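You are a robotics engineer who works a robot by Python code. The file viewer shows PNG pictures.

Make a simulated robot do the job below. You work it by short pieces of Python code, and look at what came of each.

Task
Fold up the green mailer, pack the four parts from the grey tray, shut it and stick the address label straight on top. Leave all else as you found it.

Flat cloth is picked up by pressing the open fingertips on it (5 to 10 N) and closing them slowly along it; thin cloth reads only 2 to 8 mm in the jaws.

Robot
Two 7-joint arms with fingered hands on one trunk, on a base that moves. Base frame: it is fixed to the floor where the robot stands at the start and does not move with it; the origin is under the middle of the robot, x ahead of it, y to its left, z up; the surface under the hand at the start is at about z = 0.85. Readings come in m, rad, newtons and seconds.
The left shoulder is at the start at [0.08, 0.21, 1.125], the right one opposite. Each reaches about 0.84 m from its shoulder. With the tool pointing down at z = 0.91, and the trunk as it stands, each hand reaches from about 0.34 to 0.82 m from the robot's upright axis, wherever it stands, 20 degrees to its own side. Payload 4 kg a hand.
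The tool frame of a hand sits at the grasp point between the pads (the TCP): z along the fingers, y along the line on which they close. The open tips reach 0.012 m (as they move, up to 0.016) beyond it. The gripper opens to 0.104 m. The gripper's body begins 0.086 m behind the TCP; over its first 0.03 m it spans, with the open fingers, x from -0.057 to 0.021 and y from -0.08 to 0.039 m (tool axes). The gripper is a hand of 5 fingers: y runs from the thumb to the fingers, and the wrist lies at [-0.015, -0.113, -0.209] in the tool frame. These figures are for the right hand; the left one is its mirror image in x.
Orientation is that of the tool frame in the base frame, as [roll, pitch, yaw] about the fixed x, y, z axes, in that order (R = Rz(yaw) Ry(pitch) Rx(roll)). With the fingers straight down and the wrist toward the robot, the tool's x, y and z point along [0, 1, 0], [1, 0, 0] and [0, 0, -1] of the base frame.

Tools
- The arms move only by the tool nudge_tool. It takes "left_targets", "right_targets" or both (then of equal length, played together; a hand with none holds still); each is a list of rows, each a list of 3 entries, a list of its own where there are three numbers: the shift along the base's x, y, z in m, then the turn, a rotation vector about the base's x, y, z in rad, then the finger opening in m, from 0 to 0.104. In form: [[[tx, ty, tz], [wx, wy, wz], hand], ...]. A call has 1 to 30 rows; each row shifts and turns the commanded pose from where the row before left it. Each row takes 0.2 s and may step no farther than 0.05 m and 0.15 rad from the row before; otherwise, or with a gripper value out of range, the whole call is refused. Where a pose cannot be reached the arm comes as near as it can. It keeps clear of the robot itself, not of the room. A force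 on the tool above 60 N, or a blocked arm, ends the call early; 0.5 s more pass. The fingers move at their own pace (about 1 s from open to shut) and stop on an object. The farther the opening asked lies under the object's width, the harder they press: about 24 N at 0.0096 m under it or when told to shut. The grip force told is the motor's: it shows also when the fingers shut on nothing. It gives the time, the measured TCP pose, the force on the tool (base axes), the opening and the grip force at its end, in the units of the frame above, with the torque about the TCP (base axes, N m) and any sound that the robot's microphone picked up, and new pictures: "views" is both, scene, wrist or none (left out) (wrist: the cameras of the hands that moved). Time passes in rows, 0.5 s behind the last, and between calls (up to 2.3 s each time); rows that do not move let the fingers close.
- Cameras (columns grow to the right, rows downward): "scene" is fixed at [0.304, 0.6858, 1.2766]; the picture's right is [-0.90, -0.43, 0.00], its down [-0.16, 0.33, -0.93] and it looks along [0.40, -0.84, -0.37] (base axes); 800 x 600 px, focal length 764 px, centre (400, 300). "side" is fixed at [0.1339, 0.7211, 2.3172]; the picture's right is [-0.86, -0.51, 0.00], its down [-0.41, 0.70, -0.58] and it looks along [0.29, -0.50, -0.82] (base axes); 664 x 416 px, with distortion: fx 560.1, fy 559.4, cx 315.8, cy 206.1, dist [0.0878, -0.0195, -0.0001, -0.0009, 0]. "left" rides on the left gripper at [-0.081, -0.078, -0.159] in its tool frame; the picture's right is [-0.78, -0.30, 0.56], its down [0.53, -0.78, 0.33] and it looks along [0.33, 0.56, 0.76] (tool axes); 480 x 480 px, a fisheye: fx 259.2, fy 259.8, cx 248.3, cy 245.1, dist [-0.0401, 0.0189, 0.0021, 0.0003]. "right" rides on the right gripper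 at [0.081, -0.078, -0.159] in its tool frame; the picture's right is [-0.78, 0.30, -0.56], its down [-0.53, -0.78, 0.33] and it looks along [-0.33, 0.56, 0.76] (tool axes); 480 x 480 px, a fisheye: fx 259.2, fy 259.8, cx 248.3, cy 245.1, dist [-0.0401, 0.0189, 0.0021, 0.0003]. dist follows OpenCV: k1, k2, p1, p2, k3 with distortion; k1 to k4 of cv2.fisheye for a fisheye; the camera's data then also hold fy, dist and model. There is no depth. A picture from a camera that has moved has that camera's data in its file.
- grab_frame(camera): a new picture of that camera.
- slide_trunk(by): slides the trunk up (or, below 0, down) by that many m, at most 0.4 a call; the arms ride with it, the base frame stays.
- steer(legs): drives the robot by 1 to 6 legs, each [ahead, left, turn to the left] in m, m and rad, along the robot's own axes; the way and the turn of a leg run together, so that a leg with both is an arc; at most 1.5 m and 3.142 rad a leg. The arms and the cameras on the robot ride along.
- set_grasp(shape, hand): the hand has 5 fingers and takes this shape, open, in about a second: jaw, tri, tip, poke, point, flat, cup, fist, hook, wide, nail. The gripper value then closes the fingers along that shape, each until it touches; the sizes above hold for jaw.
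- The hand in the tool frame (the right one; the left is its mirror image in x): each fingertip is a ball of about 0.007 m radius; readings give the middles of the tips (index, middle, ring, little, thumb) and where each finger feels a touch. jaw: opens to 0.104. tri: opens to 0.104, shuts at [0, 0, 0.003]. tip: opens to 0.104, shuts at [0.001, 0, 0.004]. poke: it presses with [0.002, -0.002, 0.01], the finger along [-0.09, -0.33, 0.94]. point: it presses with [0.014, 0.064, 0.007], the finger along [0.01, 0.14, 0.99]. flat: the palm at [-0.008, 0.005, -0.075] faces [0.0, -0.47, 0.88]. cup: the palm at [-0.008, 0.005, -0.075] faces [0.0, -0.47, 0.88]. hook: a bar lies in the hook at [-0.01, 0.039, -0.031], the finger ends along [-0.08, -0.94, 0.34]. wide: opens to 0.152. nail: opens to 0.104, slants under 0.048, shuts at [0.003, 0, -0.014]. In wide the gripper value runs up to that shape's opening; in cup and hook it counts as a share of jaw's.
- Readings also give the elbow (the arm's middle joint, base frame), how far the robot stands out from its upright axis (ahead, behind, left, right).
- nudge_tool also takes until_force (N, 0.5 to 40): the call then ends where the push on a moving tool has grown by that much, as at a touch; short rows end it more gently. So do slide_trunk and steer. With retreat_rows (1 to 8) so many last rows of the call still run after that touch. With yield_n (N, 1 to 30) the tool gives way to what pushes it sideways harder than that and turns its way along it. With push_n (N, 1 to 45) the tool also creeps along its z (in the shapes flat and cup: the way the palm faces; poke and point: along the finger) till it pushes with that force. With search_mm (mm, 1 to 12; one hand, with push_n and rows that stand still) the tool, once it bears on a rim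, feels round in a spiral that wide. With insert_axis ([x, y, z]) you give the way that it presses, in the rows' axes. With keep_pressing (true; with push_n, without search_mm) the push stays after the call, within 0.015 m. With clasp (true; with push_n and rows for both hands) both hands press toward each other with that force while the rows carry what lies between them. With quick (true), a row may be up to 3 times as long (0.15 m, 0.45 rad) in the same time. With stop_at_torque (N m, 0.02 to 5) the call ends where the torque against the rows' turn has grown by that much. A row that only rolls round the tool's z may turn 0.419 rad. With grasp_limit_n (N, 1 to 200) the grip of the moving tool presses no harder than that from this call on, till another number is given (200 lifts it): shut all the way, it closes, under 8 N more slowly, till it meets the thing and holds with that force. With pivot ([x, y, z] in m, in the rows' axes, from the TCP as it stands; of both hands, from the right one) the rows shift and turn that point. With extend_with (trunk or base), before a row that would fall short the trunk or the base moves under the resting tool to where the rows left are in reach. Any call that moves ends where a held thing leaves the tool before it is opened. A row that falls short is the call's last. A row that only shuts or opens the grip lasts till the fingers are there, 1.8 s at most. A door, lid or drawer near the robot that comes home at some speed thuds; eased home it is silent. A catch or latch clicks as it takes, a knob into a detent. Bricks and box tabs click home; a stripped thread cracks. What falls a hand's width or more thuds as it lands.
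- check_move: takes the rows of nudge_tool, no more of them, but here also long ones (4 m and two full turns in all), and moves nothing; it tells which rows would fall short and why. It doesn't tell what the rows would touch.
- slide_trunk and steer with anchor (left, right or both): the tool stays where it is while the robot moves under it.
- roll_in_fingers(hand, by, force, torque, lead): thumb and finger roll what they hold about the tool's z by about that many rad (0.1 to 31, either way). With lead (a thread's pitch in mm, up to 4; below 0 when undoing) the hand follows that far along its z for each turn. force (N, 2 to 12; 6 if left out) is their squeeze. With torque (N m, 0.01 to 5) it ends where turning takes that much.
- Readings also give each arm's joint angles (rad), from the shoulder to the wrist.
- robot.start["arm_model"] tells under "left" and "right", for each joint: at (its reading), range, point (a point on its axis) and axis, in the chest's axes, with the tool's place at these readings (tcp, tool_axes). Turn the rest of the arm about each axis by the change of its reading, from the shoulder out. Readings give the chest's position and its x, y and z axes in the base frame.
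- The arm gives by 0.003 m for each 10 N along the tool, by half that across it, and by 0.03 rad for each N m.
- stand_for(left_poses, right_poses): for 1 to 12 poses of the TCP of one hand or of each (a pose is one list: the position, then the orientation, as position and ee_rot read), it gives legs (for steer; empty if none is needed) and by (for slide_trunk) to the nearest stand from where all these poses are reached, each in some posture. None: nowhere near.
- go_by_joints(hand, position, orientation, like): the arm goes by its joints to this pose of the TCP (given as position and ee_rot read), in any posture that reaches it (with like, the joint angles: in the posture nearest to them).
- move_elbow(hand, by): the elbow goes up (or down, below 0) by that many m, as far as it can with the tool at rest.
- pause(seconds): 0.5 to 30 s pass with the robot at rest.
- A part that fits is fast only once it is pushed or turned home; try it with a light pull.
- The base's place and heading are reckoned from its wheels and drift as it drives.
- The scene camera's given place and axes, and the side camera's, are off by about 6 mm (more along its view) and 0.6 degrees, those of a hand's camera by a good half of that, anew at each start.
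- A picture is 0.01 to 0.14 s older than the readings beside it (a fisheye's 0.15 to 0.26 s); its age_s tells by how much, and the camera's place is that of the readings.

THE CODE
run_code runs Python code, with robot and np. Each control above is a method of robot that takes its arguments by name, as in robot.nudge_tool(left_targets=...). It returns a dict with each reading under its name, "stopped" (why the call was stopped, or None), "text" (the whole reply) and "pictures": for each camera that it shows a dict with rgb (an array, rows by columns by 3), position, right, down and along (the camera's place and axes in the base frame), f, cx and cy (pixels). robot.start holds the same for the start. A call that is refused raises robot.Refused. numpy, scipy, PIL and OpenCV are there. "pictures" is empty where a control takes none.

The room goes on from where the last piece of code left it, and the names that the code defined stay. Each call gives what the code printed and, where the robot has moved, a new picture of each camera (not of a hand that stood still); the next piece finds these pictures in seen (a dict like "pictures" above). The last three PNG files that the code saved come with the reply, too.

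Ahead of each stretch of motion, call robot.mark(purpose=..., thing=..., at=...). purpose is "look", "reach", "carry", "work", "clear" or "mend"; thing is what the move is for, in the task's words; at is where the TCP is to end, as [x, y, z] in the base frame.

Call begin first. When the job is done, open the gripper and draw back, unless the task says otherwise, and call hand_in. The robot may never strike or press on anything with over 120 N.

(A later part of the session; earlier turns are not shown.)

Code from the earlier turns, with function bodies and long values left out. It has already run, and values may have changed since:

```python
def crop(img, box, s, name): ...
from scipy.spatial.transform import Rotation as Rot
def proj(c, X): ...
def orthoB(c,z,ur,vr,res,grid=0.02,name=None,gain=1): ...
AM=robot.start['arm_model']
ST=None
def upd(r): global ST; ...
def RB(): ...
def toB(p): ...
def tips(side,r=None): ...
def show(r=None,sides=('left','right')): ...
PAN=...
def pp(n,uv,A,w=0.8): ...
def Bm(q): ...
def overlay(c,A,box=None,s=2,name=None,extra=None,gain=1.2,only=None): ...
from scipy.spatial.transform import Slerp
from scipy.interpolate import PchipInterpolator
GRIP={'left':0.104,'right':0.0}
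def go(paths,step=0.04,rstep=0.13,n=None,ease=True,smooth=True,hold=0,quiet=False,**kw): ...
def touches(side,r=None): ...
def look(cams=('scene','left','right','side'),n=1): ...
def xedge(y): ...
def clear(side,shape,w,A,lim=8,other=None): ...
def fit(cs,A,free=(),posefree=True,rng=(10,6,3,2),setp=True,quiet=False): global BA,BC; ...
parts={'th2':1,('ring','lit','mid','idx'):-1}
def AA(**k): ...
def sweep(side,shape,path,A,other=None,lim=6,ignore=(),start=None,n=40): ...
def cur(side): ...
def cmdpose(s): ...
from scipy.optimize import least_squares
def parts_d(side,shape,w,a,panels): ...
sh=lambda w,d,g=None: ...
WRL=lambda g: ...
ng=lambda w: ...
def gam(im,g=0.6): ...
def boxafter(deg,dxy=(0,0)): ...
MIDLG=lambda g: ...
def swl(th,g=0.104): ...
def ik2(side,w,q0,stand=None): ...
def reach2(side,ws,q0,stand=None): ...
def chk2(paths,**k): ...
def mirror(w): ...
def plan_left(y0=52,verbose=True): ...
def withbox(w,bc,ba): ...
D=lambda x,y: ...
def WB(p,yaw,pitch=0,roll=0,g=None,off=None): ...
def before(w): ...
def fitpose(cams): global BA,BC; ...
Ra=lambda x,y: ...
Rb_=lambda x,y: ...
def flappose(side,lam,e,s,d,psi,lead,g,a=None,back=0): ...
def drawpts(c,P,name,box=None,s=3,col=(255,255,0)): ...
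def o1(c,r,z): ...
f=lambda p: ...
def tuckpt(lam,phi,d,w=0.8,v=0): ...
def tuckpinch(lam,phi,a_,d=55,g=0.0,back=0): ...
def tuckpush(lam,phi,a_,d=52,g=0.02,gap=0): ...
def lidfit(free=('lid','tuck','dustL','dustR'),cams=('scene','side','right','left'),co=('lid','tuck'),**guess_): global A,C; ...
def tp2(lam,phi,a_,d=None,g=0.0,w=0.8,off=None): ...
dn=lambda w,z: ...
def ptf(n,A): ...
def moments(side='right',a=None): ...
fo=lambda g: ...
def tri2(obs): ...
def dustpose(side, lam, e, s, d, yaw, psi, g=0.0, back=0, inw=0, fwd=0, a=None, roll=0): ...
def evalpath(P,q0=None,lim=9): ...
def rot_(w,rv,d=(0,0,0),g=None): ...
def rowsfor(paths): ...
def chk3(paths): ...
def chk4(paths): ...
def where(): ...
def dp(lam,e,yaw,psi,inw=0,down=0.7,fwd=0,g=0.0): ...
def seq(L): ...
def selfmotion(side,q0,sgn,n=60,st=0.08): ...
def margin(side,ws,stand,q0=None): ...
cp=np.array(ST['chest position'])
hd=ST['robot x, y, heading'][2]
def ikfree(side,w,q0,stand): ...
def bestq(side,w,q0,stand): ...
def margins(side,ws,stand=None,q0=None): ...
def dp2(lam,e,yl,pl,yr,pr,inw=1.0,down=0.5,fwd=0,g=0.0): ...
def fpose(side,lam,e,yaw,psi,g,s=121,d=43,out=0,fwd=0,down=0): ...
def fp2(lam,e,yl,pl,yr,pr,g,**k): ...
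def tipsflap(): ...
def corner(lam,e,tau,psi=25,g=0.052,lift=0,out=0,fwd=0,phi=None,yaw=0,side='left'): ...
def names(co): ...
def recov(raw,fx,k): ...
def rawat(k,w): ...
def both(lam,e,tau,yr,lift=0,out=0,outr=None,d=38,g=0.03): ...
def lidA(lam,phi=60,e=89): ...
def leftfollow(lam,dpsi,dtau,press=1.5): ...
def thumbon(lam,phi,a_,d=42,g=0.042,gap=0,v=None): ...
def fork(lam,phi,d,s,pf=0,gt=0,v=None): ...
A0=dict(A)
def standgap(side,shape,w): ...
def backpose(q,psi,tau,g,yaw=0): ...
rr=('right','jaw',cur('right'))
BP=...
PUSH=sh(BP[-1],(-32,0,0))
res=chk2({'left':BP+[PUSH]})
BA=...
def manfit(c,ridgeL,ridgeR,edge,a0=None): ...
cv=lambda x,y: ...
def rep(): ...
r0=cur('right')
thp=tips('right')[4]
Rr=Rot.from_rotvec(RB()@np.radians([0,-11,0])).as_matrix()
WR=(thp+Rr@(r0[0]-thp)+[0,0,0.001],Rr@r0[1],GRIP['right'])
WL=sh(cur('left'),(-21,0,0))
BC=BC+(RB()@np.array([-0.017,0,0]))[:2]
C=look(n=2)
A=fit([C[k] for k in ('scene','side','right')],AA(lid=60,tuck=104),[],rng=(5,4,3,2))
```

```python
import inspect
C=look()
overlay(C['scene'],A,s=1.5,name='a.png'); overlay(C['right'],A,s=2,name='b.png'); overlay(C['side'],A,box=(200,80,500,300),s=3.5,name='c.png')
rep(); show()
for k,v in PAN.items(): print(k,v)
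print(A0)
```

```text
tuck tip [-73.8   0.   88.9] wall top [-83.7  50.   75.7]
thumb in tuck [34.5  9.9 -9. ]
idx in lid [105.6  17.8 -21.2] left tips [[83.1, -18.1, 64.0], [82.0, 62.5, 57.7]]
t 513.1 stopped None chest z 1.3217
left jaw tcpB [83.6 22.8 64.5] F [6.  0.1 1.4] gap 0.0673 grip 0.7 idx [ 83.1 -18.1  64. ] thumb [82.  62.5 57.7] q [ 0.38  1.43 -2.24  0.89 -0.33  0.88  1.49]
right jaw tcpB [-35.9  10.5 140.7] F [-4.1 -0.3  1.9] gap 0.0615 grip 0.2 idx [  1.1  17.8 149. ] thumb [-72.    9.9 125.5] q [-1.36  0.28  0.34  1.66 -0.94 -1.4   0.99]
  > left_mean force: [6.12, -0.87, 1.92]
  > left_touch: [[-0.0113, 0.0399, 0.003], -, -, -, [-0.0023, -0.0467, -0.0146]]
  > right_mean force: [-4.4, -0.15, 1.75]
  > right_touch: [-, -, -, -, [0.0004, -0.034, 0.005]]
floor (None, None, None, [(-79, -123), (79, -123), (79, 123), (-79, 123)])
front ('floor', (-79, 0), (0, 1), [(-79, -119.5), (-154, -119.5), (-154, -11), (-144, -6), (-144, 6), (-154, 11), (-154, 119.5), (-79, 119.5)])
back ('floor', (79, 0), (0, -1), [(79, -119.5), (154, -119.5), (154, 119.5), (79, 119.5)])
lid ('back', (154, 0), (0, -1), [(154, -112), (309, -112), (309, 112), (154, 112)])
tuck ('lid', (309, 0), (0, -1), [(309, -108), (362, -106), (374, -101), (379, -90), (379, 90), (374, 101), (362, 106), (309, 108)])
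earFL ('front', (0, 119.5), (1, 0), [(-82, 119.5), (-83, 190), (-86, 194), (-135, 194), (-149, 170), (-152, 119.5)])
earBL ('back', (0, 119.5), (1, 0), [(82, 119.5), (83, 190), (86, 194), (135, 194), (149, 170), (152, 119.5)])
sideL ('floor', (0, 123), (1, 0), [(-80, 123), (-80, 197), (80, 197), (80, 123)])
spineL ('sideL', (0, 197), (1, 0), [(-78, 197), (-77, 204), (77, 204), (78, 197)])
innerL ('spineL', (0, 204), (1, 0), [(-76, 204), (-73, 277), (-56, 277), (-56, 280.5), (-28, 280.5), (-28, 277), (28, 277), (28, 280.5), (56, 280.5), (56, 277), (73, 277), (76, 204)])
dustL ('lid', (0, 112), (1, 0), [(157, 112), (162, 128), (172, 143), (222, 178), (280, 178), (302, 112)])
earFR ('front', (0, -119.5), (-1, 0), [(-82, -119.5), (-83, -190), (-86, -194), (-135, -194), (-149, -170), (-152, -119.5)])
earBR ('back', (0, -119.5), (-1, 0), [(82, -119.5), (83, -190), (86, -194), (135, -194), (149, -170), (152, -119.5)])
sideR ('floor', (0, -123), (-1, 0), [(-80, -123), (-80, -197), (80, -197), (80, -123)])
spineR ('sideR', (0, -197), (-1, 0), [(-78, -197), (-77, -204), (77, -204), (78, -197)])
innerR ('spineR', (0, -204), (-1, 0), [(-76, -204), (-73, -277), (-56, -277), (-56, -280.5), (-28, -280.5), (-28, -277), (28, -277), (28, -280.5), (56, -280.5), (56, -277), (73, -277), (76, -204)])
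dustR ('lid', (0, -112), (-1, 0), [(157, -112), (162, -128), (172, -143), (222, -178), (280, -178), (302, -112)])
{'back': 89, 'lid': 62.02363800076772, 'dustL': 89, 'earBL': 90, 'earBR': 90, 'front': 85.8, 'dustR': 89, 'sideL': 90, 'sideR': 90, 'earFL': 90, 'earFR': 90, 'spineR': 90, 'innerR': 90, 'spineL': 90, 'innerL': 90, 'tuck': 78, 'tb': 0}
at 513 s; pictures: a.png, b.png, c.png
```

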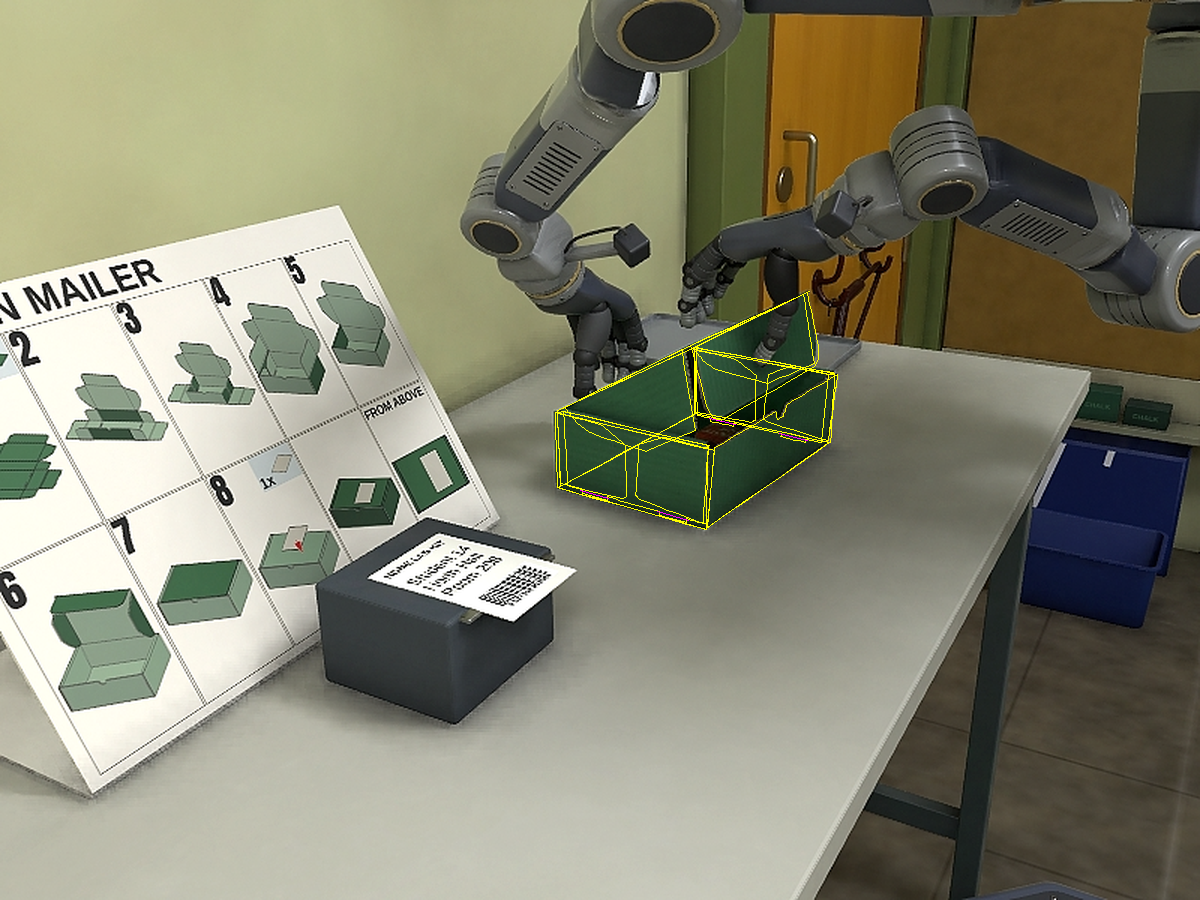

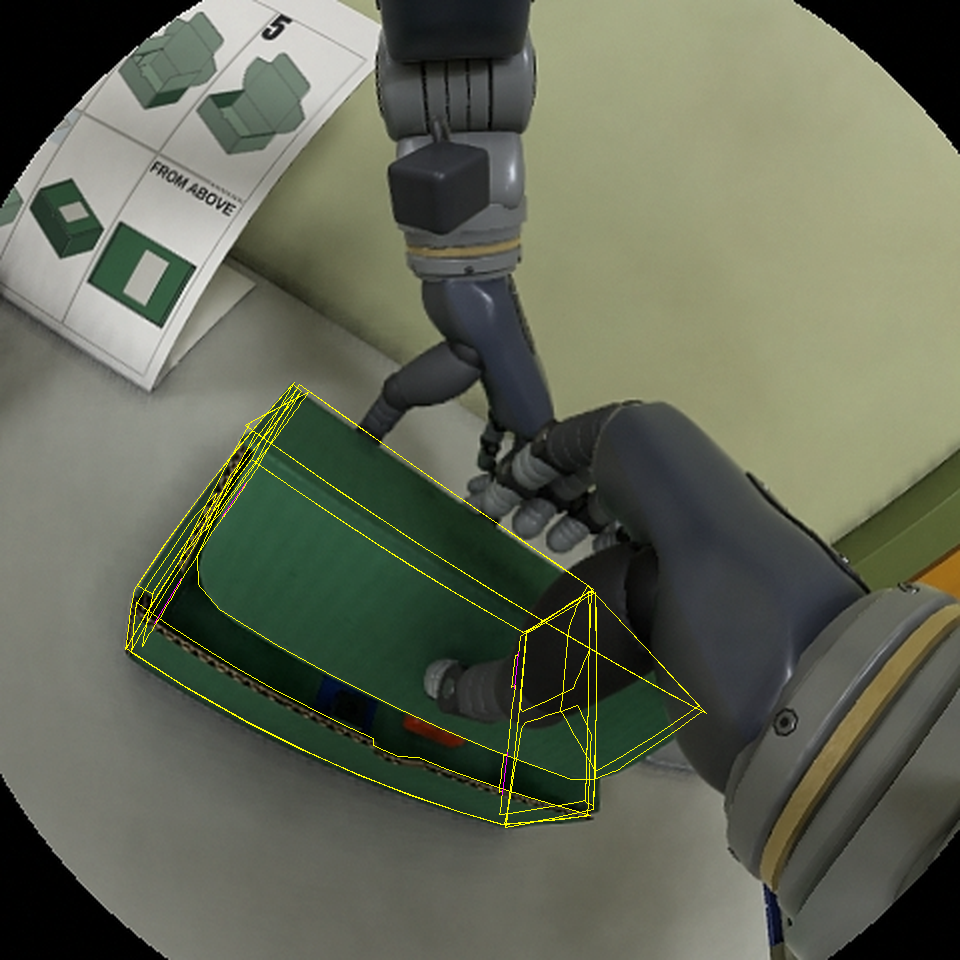

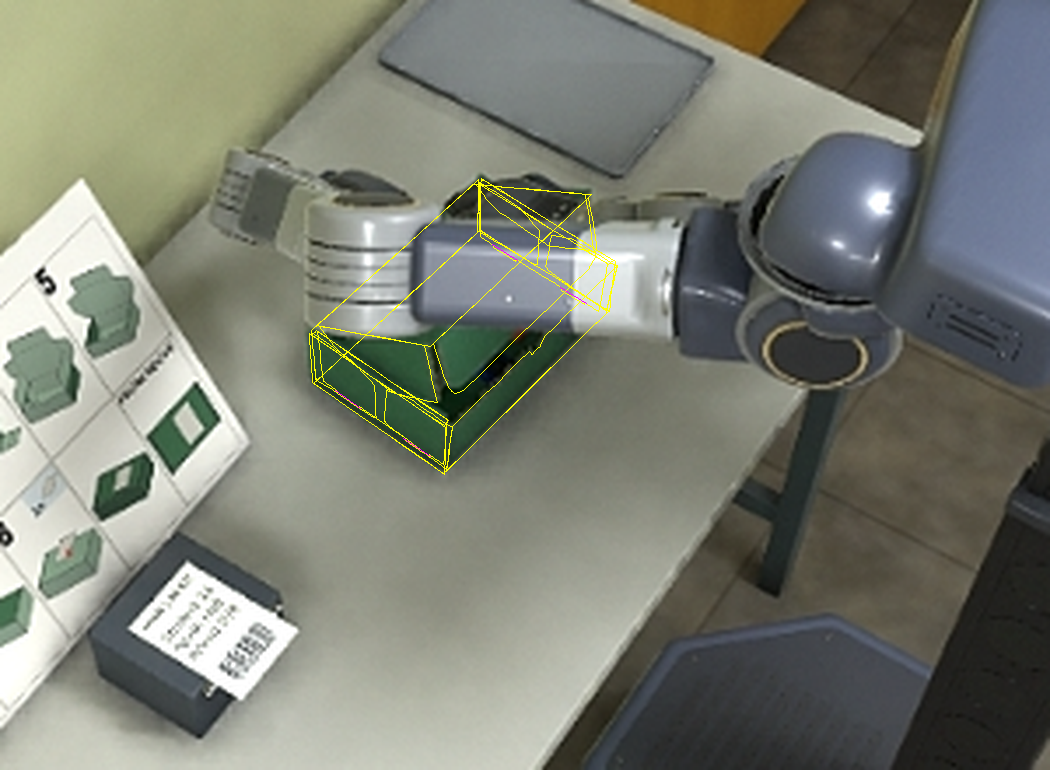

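```python
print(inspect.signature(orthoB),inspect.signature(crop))
overlay(C['right'],None,box=(50,270,310,430),s=4,name='a.png',gain=2.2,extra=Bm([(-77,v,2) for v in range(-100,101,20)]+[(-60,v,20) for v in range(-100,101,20)]))
orthoB(C['right'],0.02,(-0.12,0.05),(-0.14,0.14),0.0004,'b.png',2.2) if False else None
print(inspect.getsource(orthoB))
for lam,phi in [(59,104),(62,104),(66,104),(70,103)]:
    w,a,p=fork(lam,phi,35,120)
    print(lam,np.round(toB(w[0])*1e3,1),round(w[2],4),p,'tip',np.round(pp('tuck',[(379,0)],a,0)[0],1),clear('right','jaw',w,a,lim=12))
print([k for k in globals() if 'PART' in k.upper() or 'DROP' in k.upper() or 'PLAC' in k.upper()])
```

```text
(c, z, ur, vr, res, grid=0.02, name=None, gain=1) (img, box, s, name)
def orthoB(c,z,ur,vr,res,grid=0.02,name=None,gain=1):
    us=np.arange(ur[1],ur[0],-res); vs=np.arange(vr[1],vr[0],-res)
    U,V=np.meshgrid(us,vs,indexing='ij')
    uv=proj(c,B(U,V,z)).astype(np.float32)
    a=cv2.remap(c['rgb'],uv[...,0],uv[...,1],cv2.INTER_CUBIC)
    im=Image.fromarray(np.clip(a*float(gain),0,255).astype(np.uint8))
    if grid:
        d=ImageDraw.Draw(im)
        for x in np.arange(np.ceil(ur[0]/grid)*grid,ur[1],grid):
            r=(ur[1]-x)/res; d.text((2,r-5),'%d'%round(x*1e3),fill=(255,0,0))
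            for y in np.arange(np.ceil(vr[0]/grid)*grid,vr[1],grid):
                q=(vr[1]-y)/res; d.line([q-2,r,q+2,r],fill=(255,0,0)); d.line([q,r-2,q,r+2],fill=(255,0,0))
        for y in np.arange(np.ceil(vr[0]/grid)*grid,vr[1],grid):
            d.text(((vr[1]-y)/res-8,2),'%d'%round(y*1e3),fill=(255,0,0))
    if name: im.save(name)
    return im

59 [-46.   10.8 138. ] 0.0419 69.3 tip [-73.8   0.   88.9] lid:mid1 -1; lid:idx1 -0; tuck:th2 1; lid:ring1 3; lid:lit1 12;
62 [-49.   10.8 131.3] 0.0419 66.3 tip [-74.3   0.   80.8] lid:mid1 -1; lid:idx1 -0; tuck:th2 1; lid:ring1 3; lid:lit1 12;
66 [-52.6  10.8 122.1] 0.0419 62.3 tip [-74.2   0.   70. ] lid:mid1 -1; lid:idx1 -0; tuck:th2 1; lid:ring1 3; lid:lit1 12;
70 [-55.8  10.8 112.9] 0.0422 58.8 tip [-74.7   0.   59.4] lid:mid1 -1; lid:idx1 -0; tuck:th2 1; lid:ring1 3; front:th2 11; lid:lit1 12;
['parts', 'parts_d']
at 513 s; pictures: a.png
```

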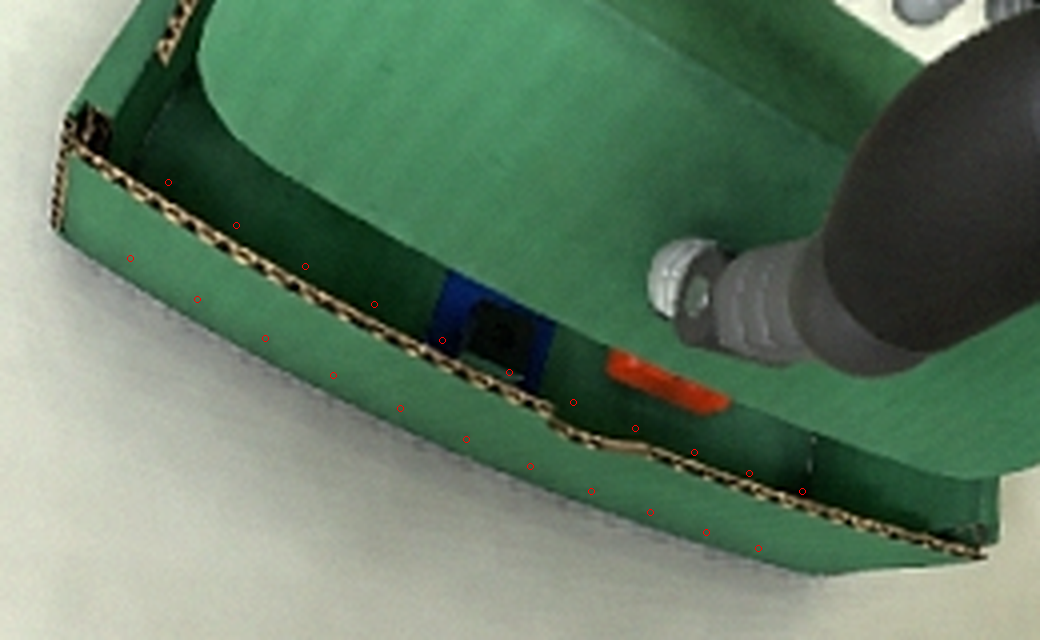

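```python
print(parts); print(parts_d)
overlay(C['side'],None,box=(290,150,400,220),s=9,name='a.png',gain=2.0,extra=Bm([(-60,v,5) for v in range(-100,101,20)]))
orthoB(C['right'],0.006,(-0.1,0.0),(-0.09,0.06),0.0002,0.01,'b.png',2.5)
overlay(C['scene'],None,box=(440,240,560,320),s=8,name='c.png',gain=2.0)
print(toB(np.array(C['right']['position']))*1e3)
```

```text
{'th2': 1, ('ring', 'lit', 'mid', 'idx'): -1}
<function parts_d at 0x7ffac7e0f4c0>
[-161.9294   90.5746  265.3895]
at 513 s; pictures: a.png, b.png, c.png
```

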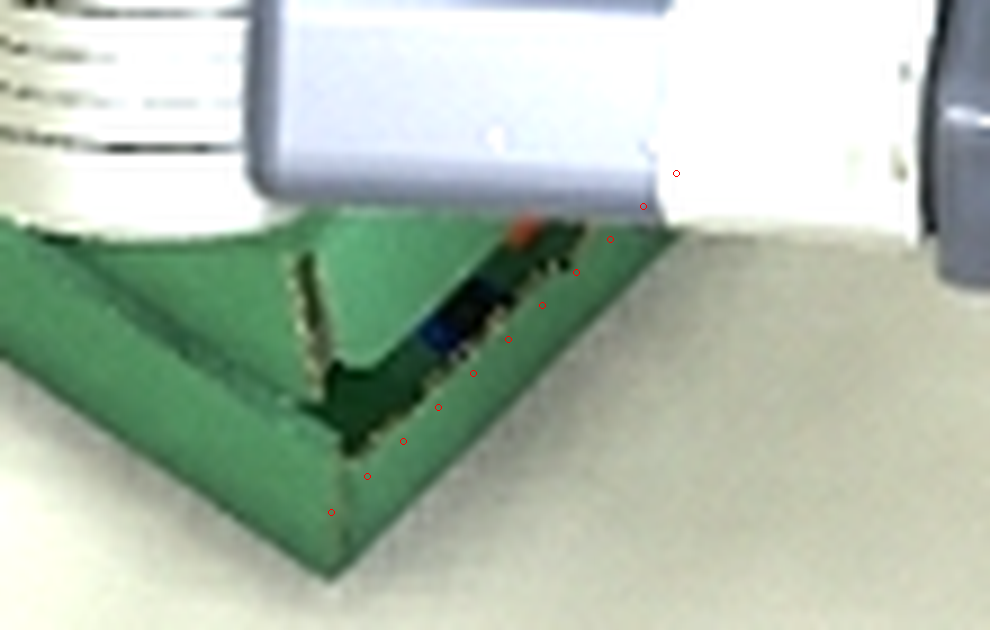

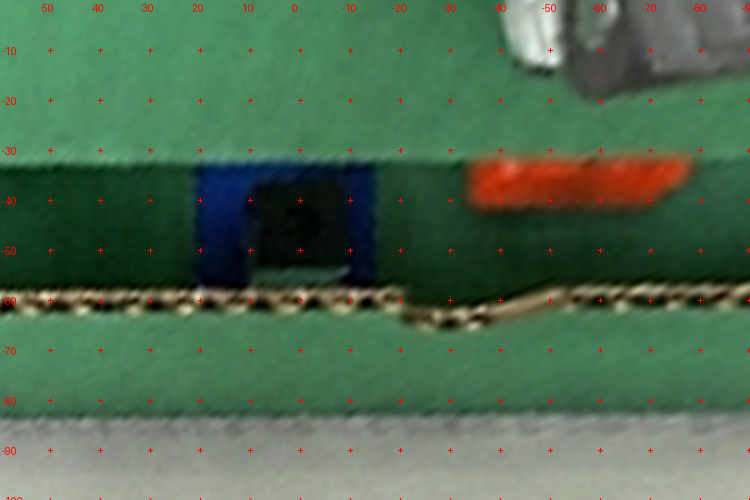

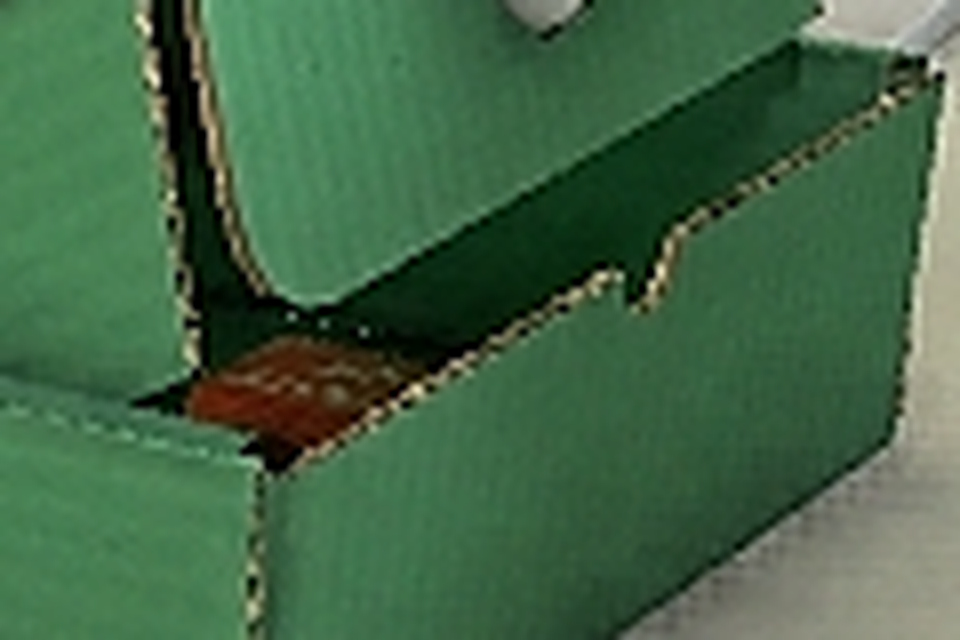

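```python
ws=[fork(60,104,35,119)[0],fork(62,104,35,120)[0],fork(66,104,34,120)[0],fork(70.5,103,33,120)[0]]
print(chk4({'right':ws}))
robot.mark(purpose='work',thing='mailer lid',at=[float(x) for x in ws[-1][0]])
st0=cmdpose('right')
L=[(st0[0],st0[1],GRIP['right'])]+ws
ts=[0.3,0.5,0.75,1.0]; n=10
tau=np.linspace(0,1,n+1); t=np.r_[0,ts]
pos=PchipInterpolator(t,np.array([x[0] for x in L]))(tau); rr=Slerp(t,Rot.from_matrix([x[1] for x in L]))(tau); g=np.interp(tau,t,[x[2] for x in L])
rows=[[list(map(float,pos[i+1]-pos[i])),list(map(float,(rr[i+1]*rr[i].inv()).as_rotvec())),float(g[i+1])] for i in range(n)]
r=upd(robot.nudge_tool(right_targets=rows)); GRIP['right']=rows[-1][2]; show(r)
A=lidA(70,103); rep()
C=look()
overlay(C['scene'],A,box=(330,140,630,380),s=3.5,name='a.png'); overlay(C['right'],A,s=2,name='b.png')
```

```text
['every row is in reach']
t 515.6 stopped None chest z 1.3217
left jaw tcpB [82.6 22.8 63.8] F [5.4 0.4 2.4] gap 0.0677 grip 0.4 idx [ 82.1 -18.   63.3] thumb [81.8 63.5 57.9] q [ 0.38  1.43 -2.24  0.89 -0.33  0.88  1.49]
right jaw tcpB [-57.6  10.3 113.2] F [-2.2 -0.8  3. ] gap 0.0452 grip 5.4 idx [-30.4  16.  124.5] thumb [-80.9   9.5  95.8] q [-1.44  0.16  0.25  1.57 -1.17 -1.37  1.33]
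  > left_touch: [[-0.0117, 0.0389, 0.0036], -, -, -, [-0.0039, -0.0472, -0.0145]]
  > right_touch: [-, -, -, -, [-0.0006, -0.0242, 0.0061]]
tuck tip [-74.7   0.   59.4] wall top [-83.7  50.   75.7]
thumb in tuck [ 34.6   9.5 -10.6]
idx in lid [120.7  16.   -7.1] left tips [[82.1, -18.0, 63.3], [81.8, 63.5, 57.9]]
at 516 s; pictures: scene, right, side, a.png, b.png
```

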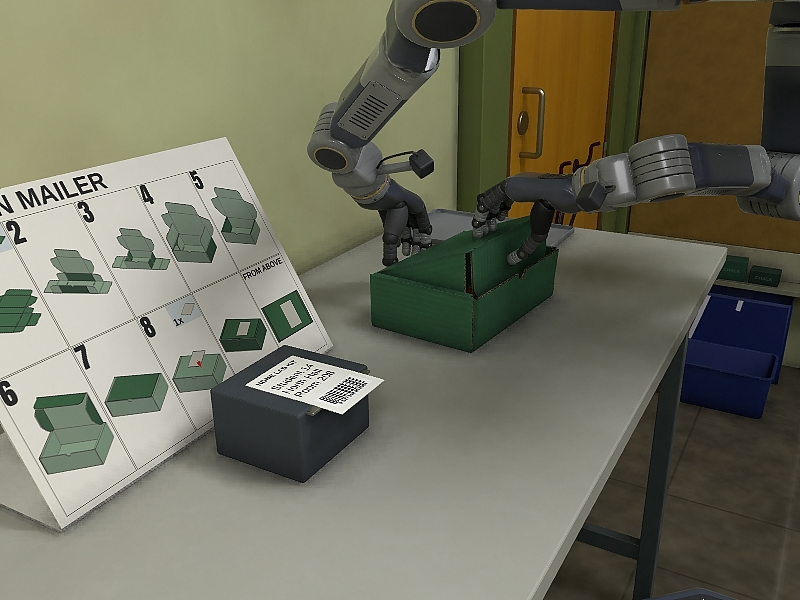

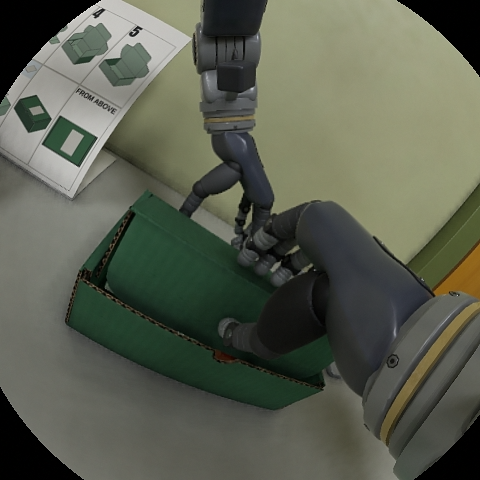

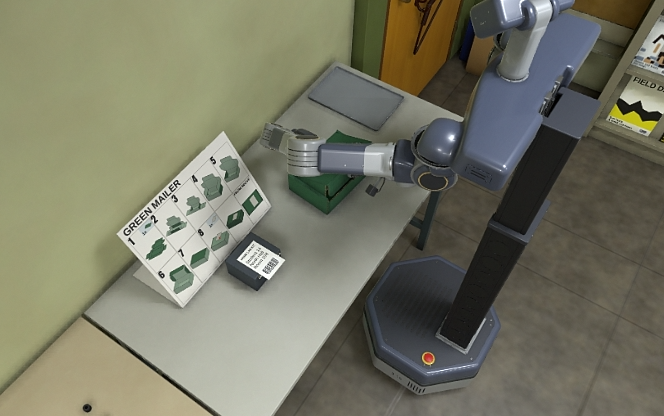

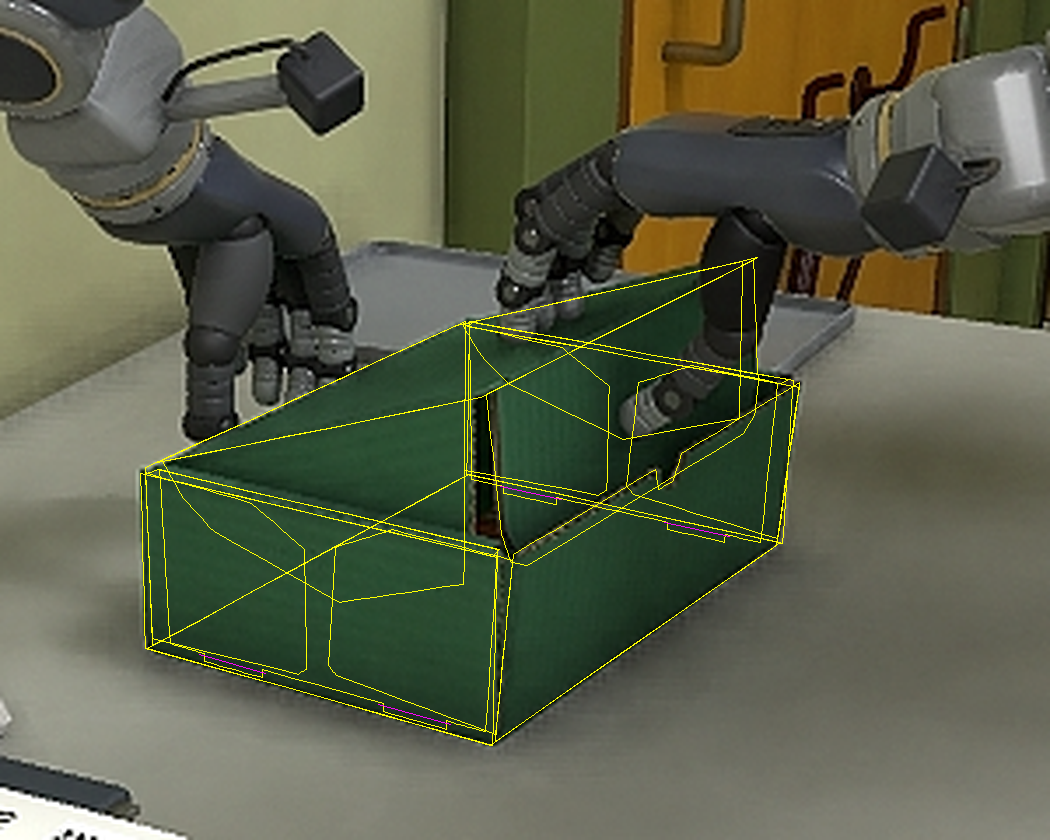

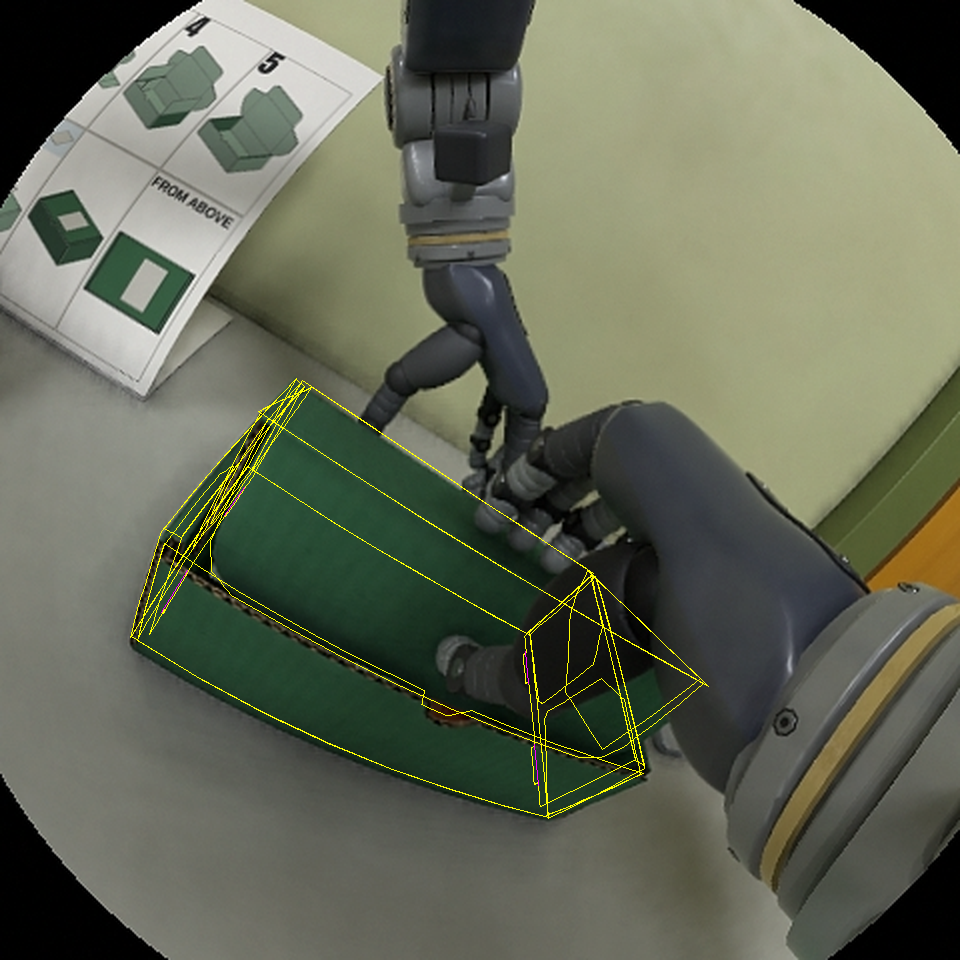

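```python
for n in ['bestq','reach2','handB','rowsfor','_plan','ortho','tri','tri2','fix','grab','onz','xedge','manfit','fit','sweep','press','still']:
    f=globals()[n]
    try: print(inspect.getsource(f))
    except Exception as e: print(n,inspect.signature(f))
for s in ('left','right'):
    m=robot.start['arm_model'][s]
    print(s,[ (j['range']) for j in (m['joints'] if 'joints' in m else m)] if True else '')
print(ST['chest position'],cp,hd,ST['left_elbow'],ST['right_elbow'])
print(xedge(np.array([0.12,-0.28])))
```

```text
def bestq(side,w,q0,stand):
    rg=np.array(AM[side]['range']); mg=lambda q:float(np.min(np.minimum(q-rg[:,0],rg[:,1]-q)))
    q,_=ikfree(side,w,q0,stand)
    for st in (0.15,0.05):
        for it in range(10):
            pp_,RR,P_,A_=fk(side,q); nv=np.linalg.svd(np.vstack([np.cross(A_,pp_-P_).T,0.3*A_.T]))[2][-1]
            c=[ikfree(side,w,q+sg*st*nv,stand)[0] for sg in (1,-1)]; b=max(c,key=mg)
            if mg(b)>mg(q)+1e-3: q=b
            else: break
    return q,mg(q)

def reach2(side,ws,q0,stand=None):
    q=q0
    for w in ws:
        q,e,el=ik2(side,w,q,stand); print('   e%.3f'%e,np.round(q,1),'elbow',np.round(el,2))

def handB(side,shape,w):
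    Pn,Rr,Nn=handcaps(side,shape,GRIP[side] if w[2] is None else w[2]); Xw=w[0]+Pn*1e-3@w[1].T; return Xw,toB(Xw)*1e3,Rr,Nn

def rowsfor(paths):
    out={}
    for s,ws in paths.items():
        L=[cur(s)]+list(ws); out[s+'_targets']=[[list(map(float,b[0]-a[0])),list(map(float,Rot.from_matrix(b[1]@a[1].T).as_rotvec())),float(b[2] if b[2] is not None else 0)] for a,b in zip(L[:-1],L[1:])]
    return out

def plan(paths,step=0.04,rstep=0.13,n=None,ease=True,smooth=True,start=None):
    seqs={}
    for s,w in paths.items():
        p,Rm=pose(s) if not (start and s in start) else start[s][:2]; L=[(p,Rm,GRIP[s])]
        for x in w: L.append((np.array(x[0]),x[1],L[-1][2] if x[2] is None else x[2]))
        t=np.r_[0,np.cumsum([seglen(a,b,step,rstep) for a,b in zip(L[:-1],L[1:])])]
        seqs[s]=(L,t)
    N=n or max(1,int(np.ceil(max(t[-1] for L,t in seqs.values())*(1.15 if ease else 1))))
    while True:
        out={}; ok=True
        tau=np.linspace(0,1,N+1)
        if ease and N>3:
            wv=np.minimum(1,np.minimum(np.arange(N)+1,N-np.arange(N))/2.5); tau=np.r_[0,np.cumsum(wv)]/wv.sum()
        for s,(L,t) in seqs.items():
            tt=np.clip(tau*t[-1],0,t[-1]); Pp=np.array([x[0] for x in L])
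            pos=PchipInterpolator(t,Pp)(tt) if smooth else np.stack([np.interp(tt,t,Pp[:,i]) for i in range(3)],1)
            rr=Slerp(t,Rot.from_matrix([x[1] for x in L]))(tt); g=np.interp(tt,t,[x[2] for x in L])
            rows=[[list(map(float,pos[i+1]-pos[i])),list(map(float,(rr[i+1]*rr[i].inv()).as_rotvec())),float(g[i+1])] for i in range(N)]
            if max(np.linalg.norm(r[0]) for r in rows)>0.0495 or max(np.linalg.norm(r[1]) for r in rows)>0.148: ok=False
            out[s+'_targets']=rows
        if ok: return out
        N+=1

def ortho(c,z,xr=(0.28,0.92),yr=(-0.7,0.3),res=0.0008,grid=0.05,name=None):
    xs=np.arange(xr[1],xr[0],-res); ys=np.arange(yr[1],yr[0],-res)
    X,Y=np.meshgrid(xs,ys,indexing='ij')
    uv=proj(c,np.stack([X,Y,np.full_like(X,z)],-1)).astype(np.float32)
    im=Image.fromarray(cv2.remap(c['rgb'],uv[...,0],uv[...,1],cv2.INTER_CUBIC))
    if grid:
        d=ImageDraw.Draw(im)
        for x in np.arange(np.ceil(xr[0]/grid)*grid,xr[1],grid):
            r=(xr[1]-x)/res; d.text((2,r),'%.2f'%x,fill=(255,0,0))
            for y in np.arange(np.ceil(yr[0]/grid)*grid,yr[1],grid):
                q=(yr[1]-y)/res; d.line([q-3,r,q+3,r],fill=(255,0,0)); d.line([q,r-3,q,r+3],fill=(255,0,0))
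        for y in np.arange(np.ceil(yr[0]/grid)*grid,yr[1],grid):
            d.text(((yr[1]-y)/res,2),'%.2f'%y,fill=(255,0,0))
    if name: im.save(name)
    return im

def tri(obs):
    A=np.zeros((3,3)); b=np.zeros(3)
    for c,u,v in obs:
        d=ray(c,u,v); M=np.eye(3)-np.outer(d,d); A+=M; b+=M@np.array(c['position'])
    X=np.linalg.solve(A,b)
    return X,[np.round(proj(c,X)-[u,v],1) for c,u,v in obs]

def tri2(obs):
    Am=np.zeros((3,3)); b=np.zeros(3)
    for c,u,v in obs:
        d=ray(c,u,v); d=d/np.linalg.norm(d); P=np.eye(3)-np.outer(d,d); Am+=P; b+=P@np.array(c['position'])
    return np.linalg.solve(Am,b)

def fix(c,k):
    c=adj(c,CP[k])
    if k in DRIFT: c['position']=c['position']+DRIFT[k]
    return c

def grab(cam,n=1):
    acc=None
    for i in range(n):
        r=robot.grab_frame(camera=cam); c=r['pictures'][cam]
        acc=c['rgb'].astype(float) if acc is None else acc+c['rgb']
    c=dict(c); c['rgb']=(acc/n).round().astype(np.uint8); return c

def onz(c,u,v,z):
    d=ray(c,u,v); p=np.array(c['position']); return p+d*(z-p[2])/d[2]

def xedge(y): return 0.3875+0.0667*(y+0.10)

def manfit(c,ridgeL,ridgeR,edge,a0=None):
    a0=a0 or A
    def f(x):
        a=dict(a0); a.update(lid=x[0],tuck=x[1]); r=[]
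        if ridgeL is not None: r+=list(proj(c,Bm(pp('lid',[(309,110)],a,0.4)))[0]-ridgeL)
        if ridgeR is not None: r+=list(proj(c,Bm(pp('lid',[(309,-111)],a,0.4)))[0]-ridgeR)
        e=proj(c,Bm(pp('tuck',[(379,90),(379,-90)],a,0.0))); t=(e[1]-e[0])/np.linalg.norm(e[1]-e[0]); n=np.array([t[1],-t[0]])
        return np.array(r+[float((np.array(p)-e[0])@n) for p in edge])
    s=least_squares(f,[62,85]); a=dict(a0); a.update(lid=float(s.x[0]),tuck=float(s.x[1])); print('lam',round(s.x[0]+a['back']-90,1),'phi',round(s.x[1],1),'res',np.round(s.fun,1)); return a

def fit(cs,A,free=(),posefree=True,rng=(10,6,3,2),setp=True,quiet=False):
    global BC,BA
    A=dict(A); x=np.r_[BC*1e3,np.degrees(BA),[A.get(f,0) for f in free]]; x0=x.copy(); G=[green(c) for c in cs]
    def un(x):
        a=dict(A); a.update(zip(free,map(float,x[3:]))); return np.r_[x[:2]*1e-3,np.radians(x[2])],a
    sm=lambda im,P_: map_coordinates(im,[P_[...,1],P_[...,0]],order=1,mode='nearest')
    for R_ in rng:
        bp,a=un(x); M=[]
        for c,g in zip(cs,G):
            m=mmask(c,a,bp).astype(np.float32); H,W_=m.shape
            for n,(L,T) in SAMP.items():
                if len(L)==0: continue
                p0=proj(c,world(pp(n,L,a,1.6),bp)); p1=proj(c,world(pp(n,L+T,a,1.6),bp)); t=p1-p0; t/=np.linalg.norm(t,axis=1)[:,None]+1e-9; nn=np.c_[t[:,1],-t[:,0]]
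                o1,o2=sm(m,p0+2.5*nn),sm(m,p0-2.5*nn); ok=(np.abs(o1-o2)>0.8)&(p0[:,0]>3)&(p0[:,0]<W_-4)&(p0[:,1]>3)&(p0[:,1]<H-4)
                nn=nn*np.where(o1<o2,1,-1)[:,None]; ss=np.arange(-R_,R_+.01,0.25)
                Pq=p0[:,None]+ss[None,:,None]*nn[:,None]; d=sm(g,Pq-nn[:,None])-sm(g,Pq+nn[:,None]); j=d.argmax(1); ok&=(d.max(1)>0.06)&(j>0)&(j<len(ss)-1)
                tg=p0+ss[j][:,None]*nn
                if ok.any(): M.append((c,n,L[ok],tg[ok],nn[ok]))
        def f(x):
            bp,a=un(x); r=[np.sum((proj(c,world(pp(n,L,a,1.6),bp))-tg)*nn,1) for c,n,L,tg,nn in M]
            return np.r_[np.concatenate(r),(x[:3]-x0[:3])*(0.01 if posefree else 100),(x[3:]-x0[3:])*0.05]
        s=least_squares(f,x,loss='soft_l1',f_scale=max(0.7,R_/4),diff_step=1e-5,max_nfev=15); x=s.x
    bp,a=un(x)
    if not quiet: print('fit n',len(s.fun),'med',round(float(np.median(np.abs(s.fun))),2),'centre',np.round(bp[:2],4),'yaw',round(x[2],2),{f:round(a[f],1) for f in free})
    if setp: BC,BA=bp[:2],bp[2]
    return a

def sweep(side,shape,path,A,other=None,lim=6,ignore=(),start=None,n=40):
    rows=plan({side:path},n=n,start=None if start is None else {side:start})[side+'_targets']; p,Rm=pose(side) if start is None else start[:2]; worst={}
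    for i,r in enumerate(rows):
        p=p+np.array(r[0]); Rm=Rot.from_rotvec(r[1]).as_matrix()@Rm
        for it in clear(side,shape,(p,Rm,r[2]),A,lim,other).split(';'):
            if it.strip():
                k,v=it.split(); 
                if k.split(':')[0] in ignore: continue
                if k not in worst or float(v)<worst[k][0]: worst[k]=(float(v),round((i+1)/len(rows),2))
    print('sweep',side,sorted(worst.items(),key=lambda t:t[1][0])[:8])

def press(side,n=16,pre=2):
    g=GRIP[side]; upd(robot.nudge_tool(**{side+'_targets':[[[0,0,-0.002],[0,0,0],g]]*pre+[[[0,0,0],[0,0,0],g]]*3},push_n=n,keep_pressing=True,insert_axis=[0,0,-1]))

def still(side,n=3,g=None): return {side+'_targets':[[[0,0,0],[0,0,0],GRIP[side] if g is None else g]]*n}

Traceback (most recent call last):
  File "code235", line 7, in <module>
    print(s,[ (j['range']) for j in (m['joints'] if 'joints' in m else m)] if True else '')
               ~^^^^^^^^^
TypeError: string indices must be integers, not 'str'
at 516 s; pictures: none, as the robot has not moved
```

```python
for s in ('left','right'): print(s,np.round(AM[s]['range'],2).tolist())
print(ST['chest position'],cp,hd,ST['left_elbow'],ST['right_elbow'])
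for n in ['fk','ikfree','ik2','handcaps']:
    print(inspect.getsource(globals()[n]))
print(np.round(AM['left']['point'],3))
C=look(('scene','side'),n=4)
overlay(C['scene'],None,box=(200,335,400,495),s=5.5,name='a.png',gain=1.15,extra=[[x+0.004,y+0.003,0.922] for x,y in [(0.7306,0.1568),(0.7271,0.0786),(0.6133,0.0843),(0.6183,0.1644)]])
overlay(C['side'],None,box=(215,230,305,300),s=11,name='b.png',gain=1.0,extra=[[x+0.004,y+0.003,0.922] for x,y in [(0.7306,0.1568),(0.7271,0.0786),(0.6133,0.0843),(0.6183,0.1644)]])
overlay(C['scene'],None,box=(150,270,340,410),s=6,name='c.png',gain=1.2)
```

```text
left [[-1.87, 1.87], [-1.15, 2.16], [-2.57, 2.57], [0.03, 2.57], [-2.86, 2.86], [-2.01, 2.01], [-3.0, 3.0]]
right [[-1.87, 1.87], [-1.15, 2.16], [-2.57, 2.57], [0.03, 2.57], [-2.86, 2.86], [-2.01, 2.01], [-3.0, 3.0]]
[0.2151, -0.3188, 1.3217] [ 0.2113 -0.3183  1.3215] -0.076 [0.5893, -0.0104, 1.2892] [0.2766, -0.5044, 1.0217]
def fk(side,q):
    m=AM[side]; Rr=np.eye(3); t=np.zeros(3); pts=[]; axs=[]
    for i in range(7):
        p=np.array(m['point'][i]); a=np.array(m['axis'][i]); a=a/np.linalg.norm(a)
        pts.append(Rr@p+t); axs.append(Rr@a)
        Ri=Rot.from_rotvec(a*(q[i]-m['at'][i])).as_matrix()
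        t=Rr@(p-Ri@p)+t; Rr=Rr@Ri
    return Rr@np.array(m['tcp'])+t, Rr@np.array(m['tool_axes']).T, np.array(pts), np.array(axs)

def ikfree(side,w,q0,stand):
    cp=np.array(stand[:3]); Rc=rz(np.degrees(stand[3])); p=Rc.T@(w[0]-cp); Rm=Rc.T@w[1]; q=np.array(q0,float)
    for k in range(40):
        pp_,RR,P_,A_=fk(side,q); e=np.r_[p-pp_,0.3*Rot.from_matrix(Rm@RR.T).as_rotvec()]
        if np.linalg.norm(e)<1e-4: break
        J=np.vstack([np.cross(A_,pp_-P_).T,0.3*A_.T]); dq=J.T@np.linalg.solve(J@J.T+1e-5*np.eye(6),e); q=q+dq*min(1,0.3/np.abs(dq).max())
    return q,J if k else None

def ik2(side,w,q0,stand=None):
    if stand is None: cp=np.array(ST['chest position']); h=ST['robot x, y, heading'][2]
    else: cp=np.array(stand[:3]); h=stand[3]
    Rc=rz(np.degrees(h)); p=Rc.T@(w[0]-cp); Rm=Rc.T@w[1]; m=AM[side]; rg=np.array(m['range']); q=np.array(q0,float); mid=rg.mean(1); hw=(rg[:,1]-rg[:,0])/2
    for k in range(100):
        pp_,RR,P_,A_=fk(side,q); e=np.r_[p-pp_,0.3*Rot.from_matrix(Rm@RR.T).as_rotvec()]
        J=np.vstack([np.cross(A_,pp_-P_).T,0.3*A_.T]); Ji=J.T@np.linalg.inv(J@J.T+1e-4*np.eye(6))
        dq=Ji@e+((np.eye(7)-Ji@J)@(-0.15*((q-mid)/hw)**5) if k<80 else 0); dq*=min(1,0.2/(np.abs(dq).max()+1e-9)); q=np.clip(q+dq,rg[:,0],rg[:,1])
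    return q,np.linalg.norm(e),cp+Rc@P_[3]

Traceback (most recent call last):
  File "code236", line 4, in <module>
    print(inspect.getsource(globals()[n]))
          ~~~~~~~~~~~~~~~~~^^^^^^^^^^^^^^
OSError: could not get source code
at 516 s; pictures: none, as the robot has not moved
```

```python
print(np.round(AM['left']['point'],3))
C=look(('scene','side'),n=4)
overlay(C['scene'],None,box=(200,335,400,495),s=5.5,name='a.png',gain=1.15,extra=[[x+0.004,y+0.003,0.922] for x,y in [(0.7306,0.1568),(0.7271,0.0786),(0.6133,0.0843),(0.6183,0.1644)]])
overlay(C['side'],None,box=(215,230,305,300),s=11,name='b.png',gain=1.0,extra=[[x+0.004,y+0.003,0.922] for x,y in [(0.7306,0.1568),(0.7271,0.0786),(0.6133,0.0843),(0.6183,0.1644)]])
overlay(C['scene'],None,box=(150,270,340,410),s=6,name='c.png',gain=1.2)
```

```text
[[ 0.078  0.212  0.07 ]
 [ 0.078  0.212 -0.   ]
 [ 0.121  0.145 -0.042]
 [ 0.211 -0.007 -0.157]
 [ 0.244  0.004 -0.065]
 [ 0.338 -0.004  0.116]
 [ 0.381 -0.004  0.06 ]]
at 516 s; pictures: a.png, b.png, c.png
```

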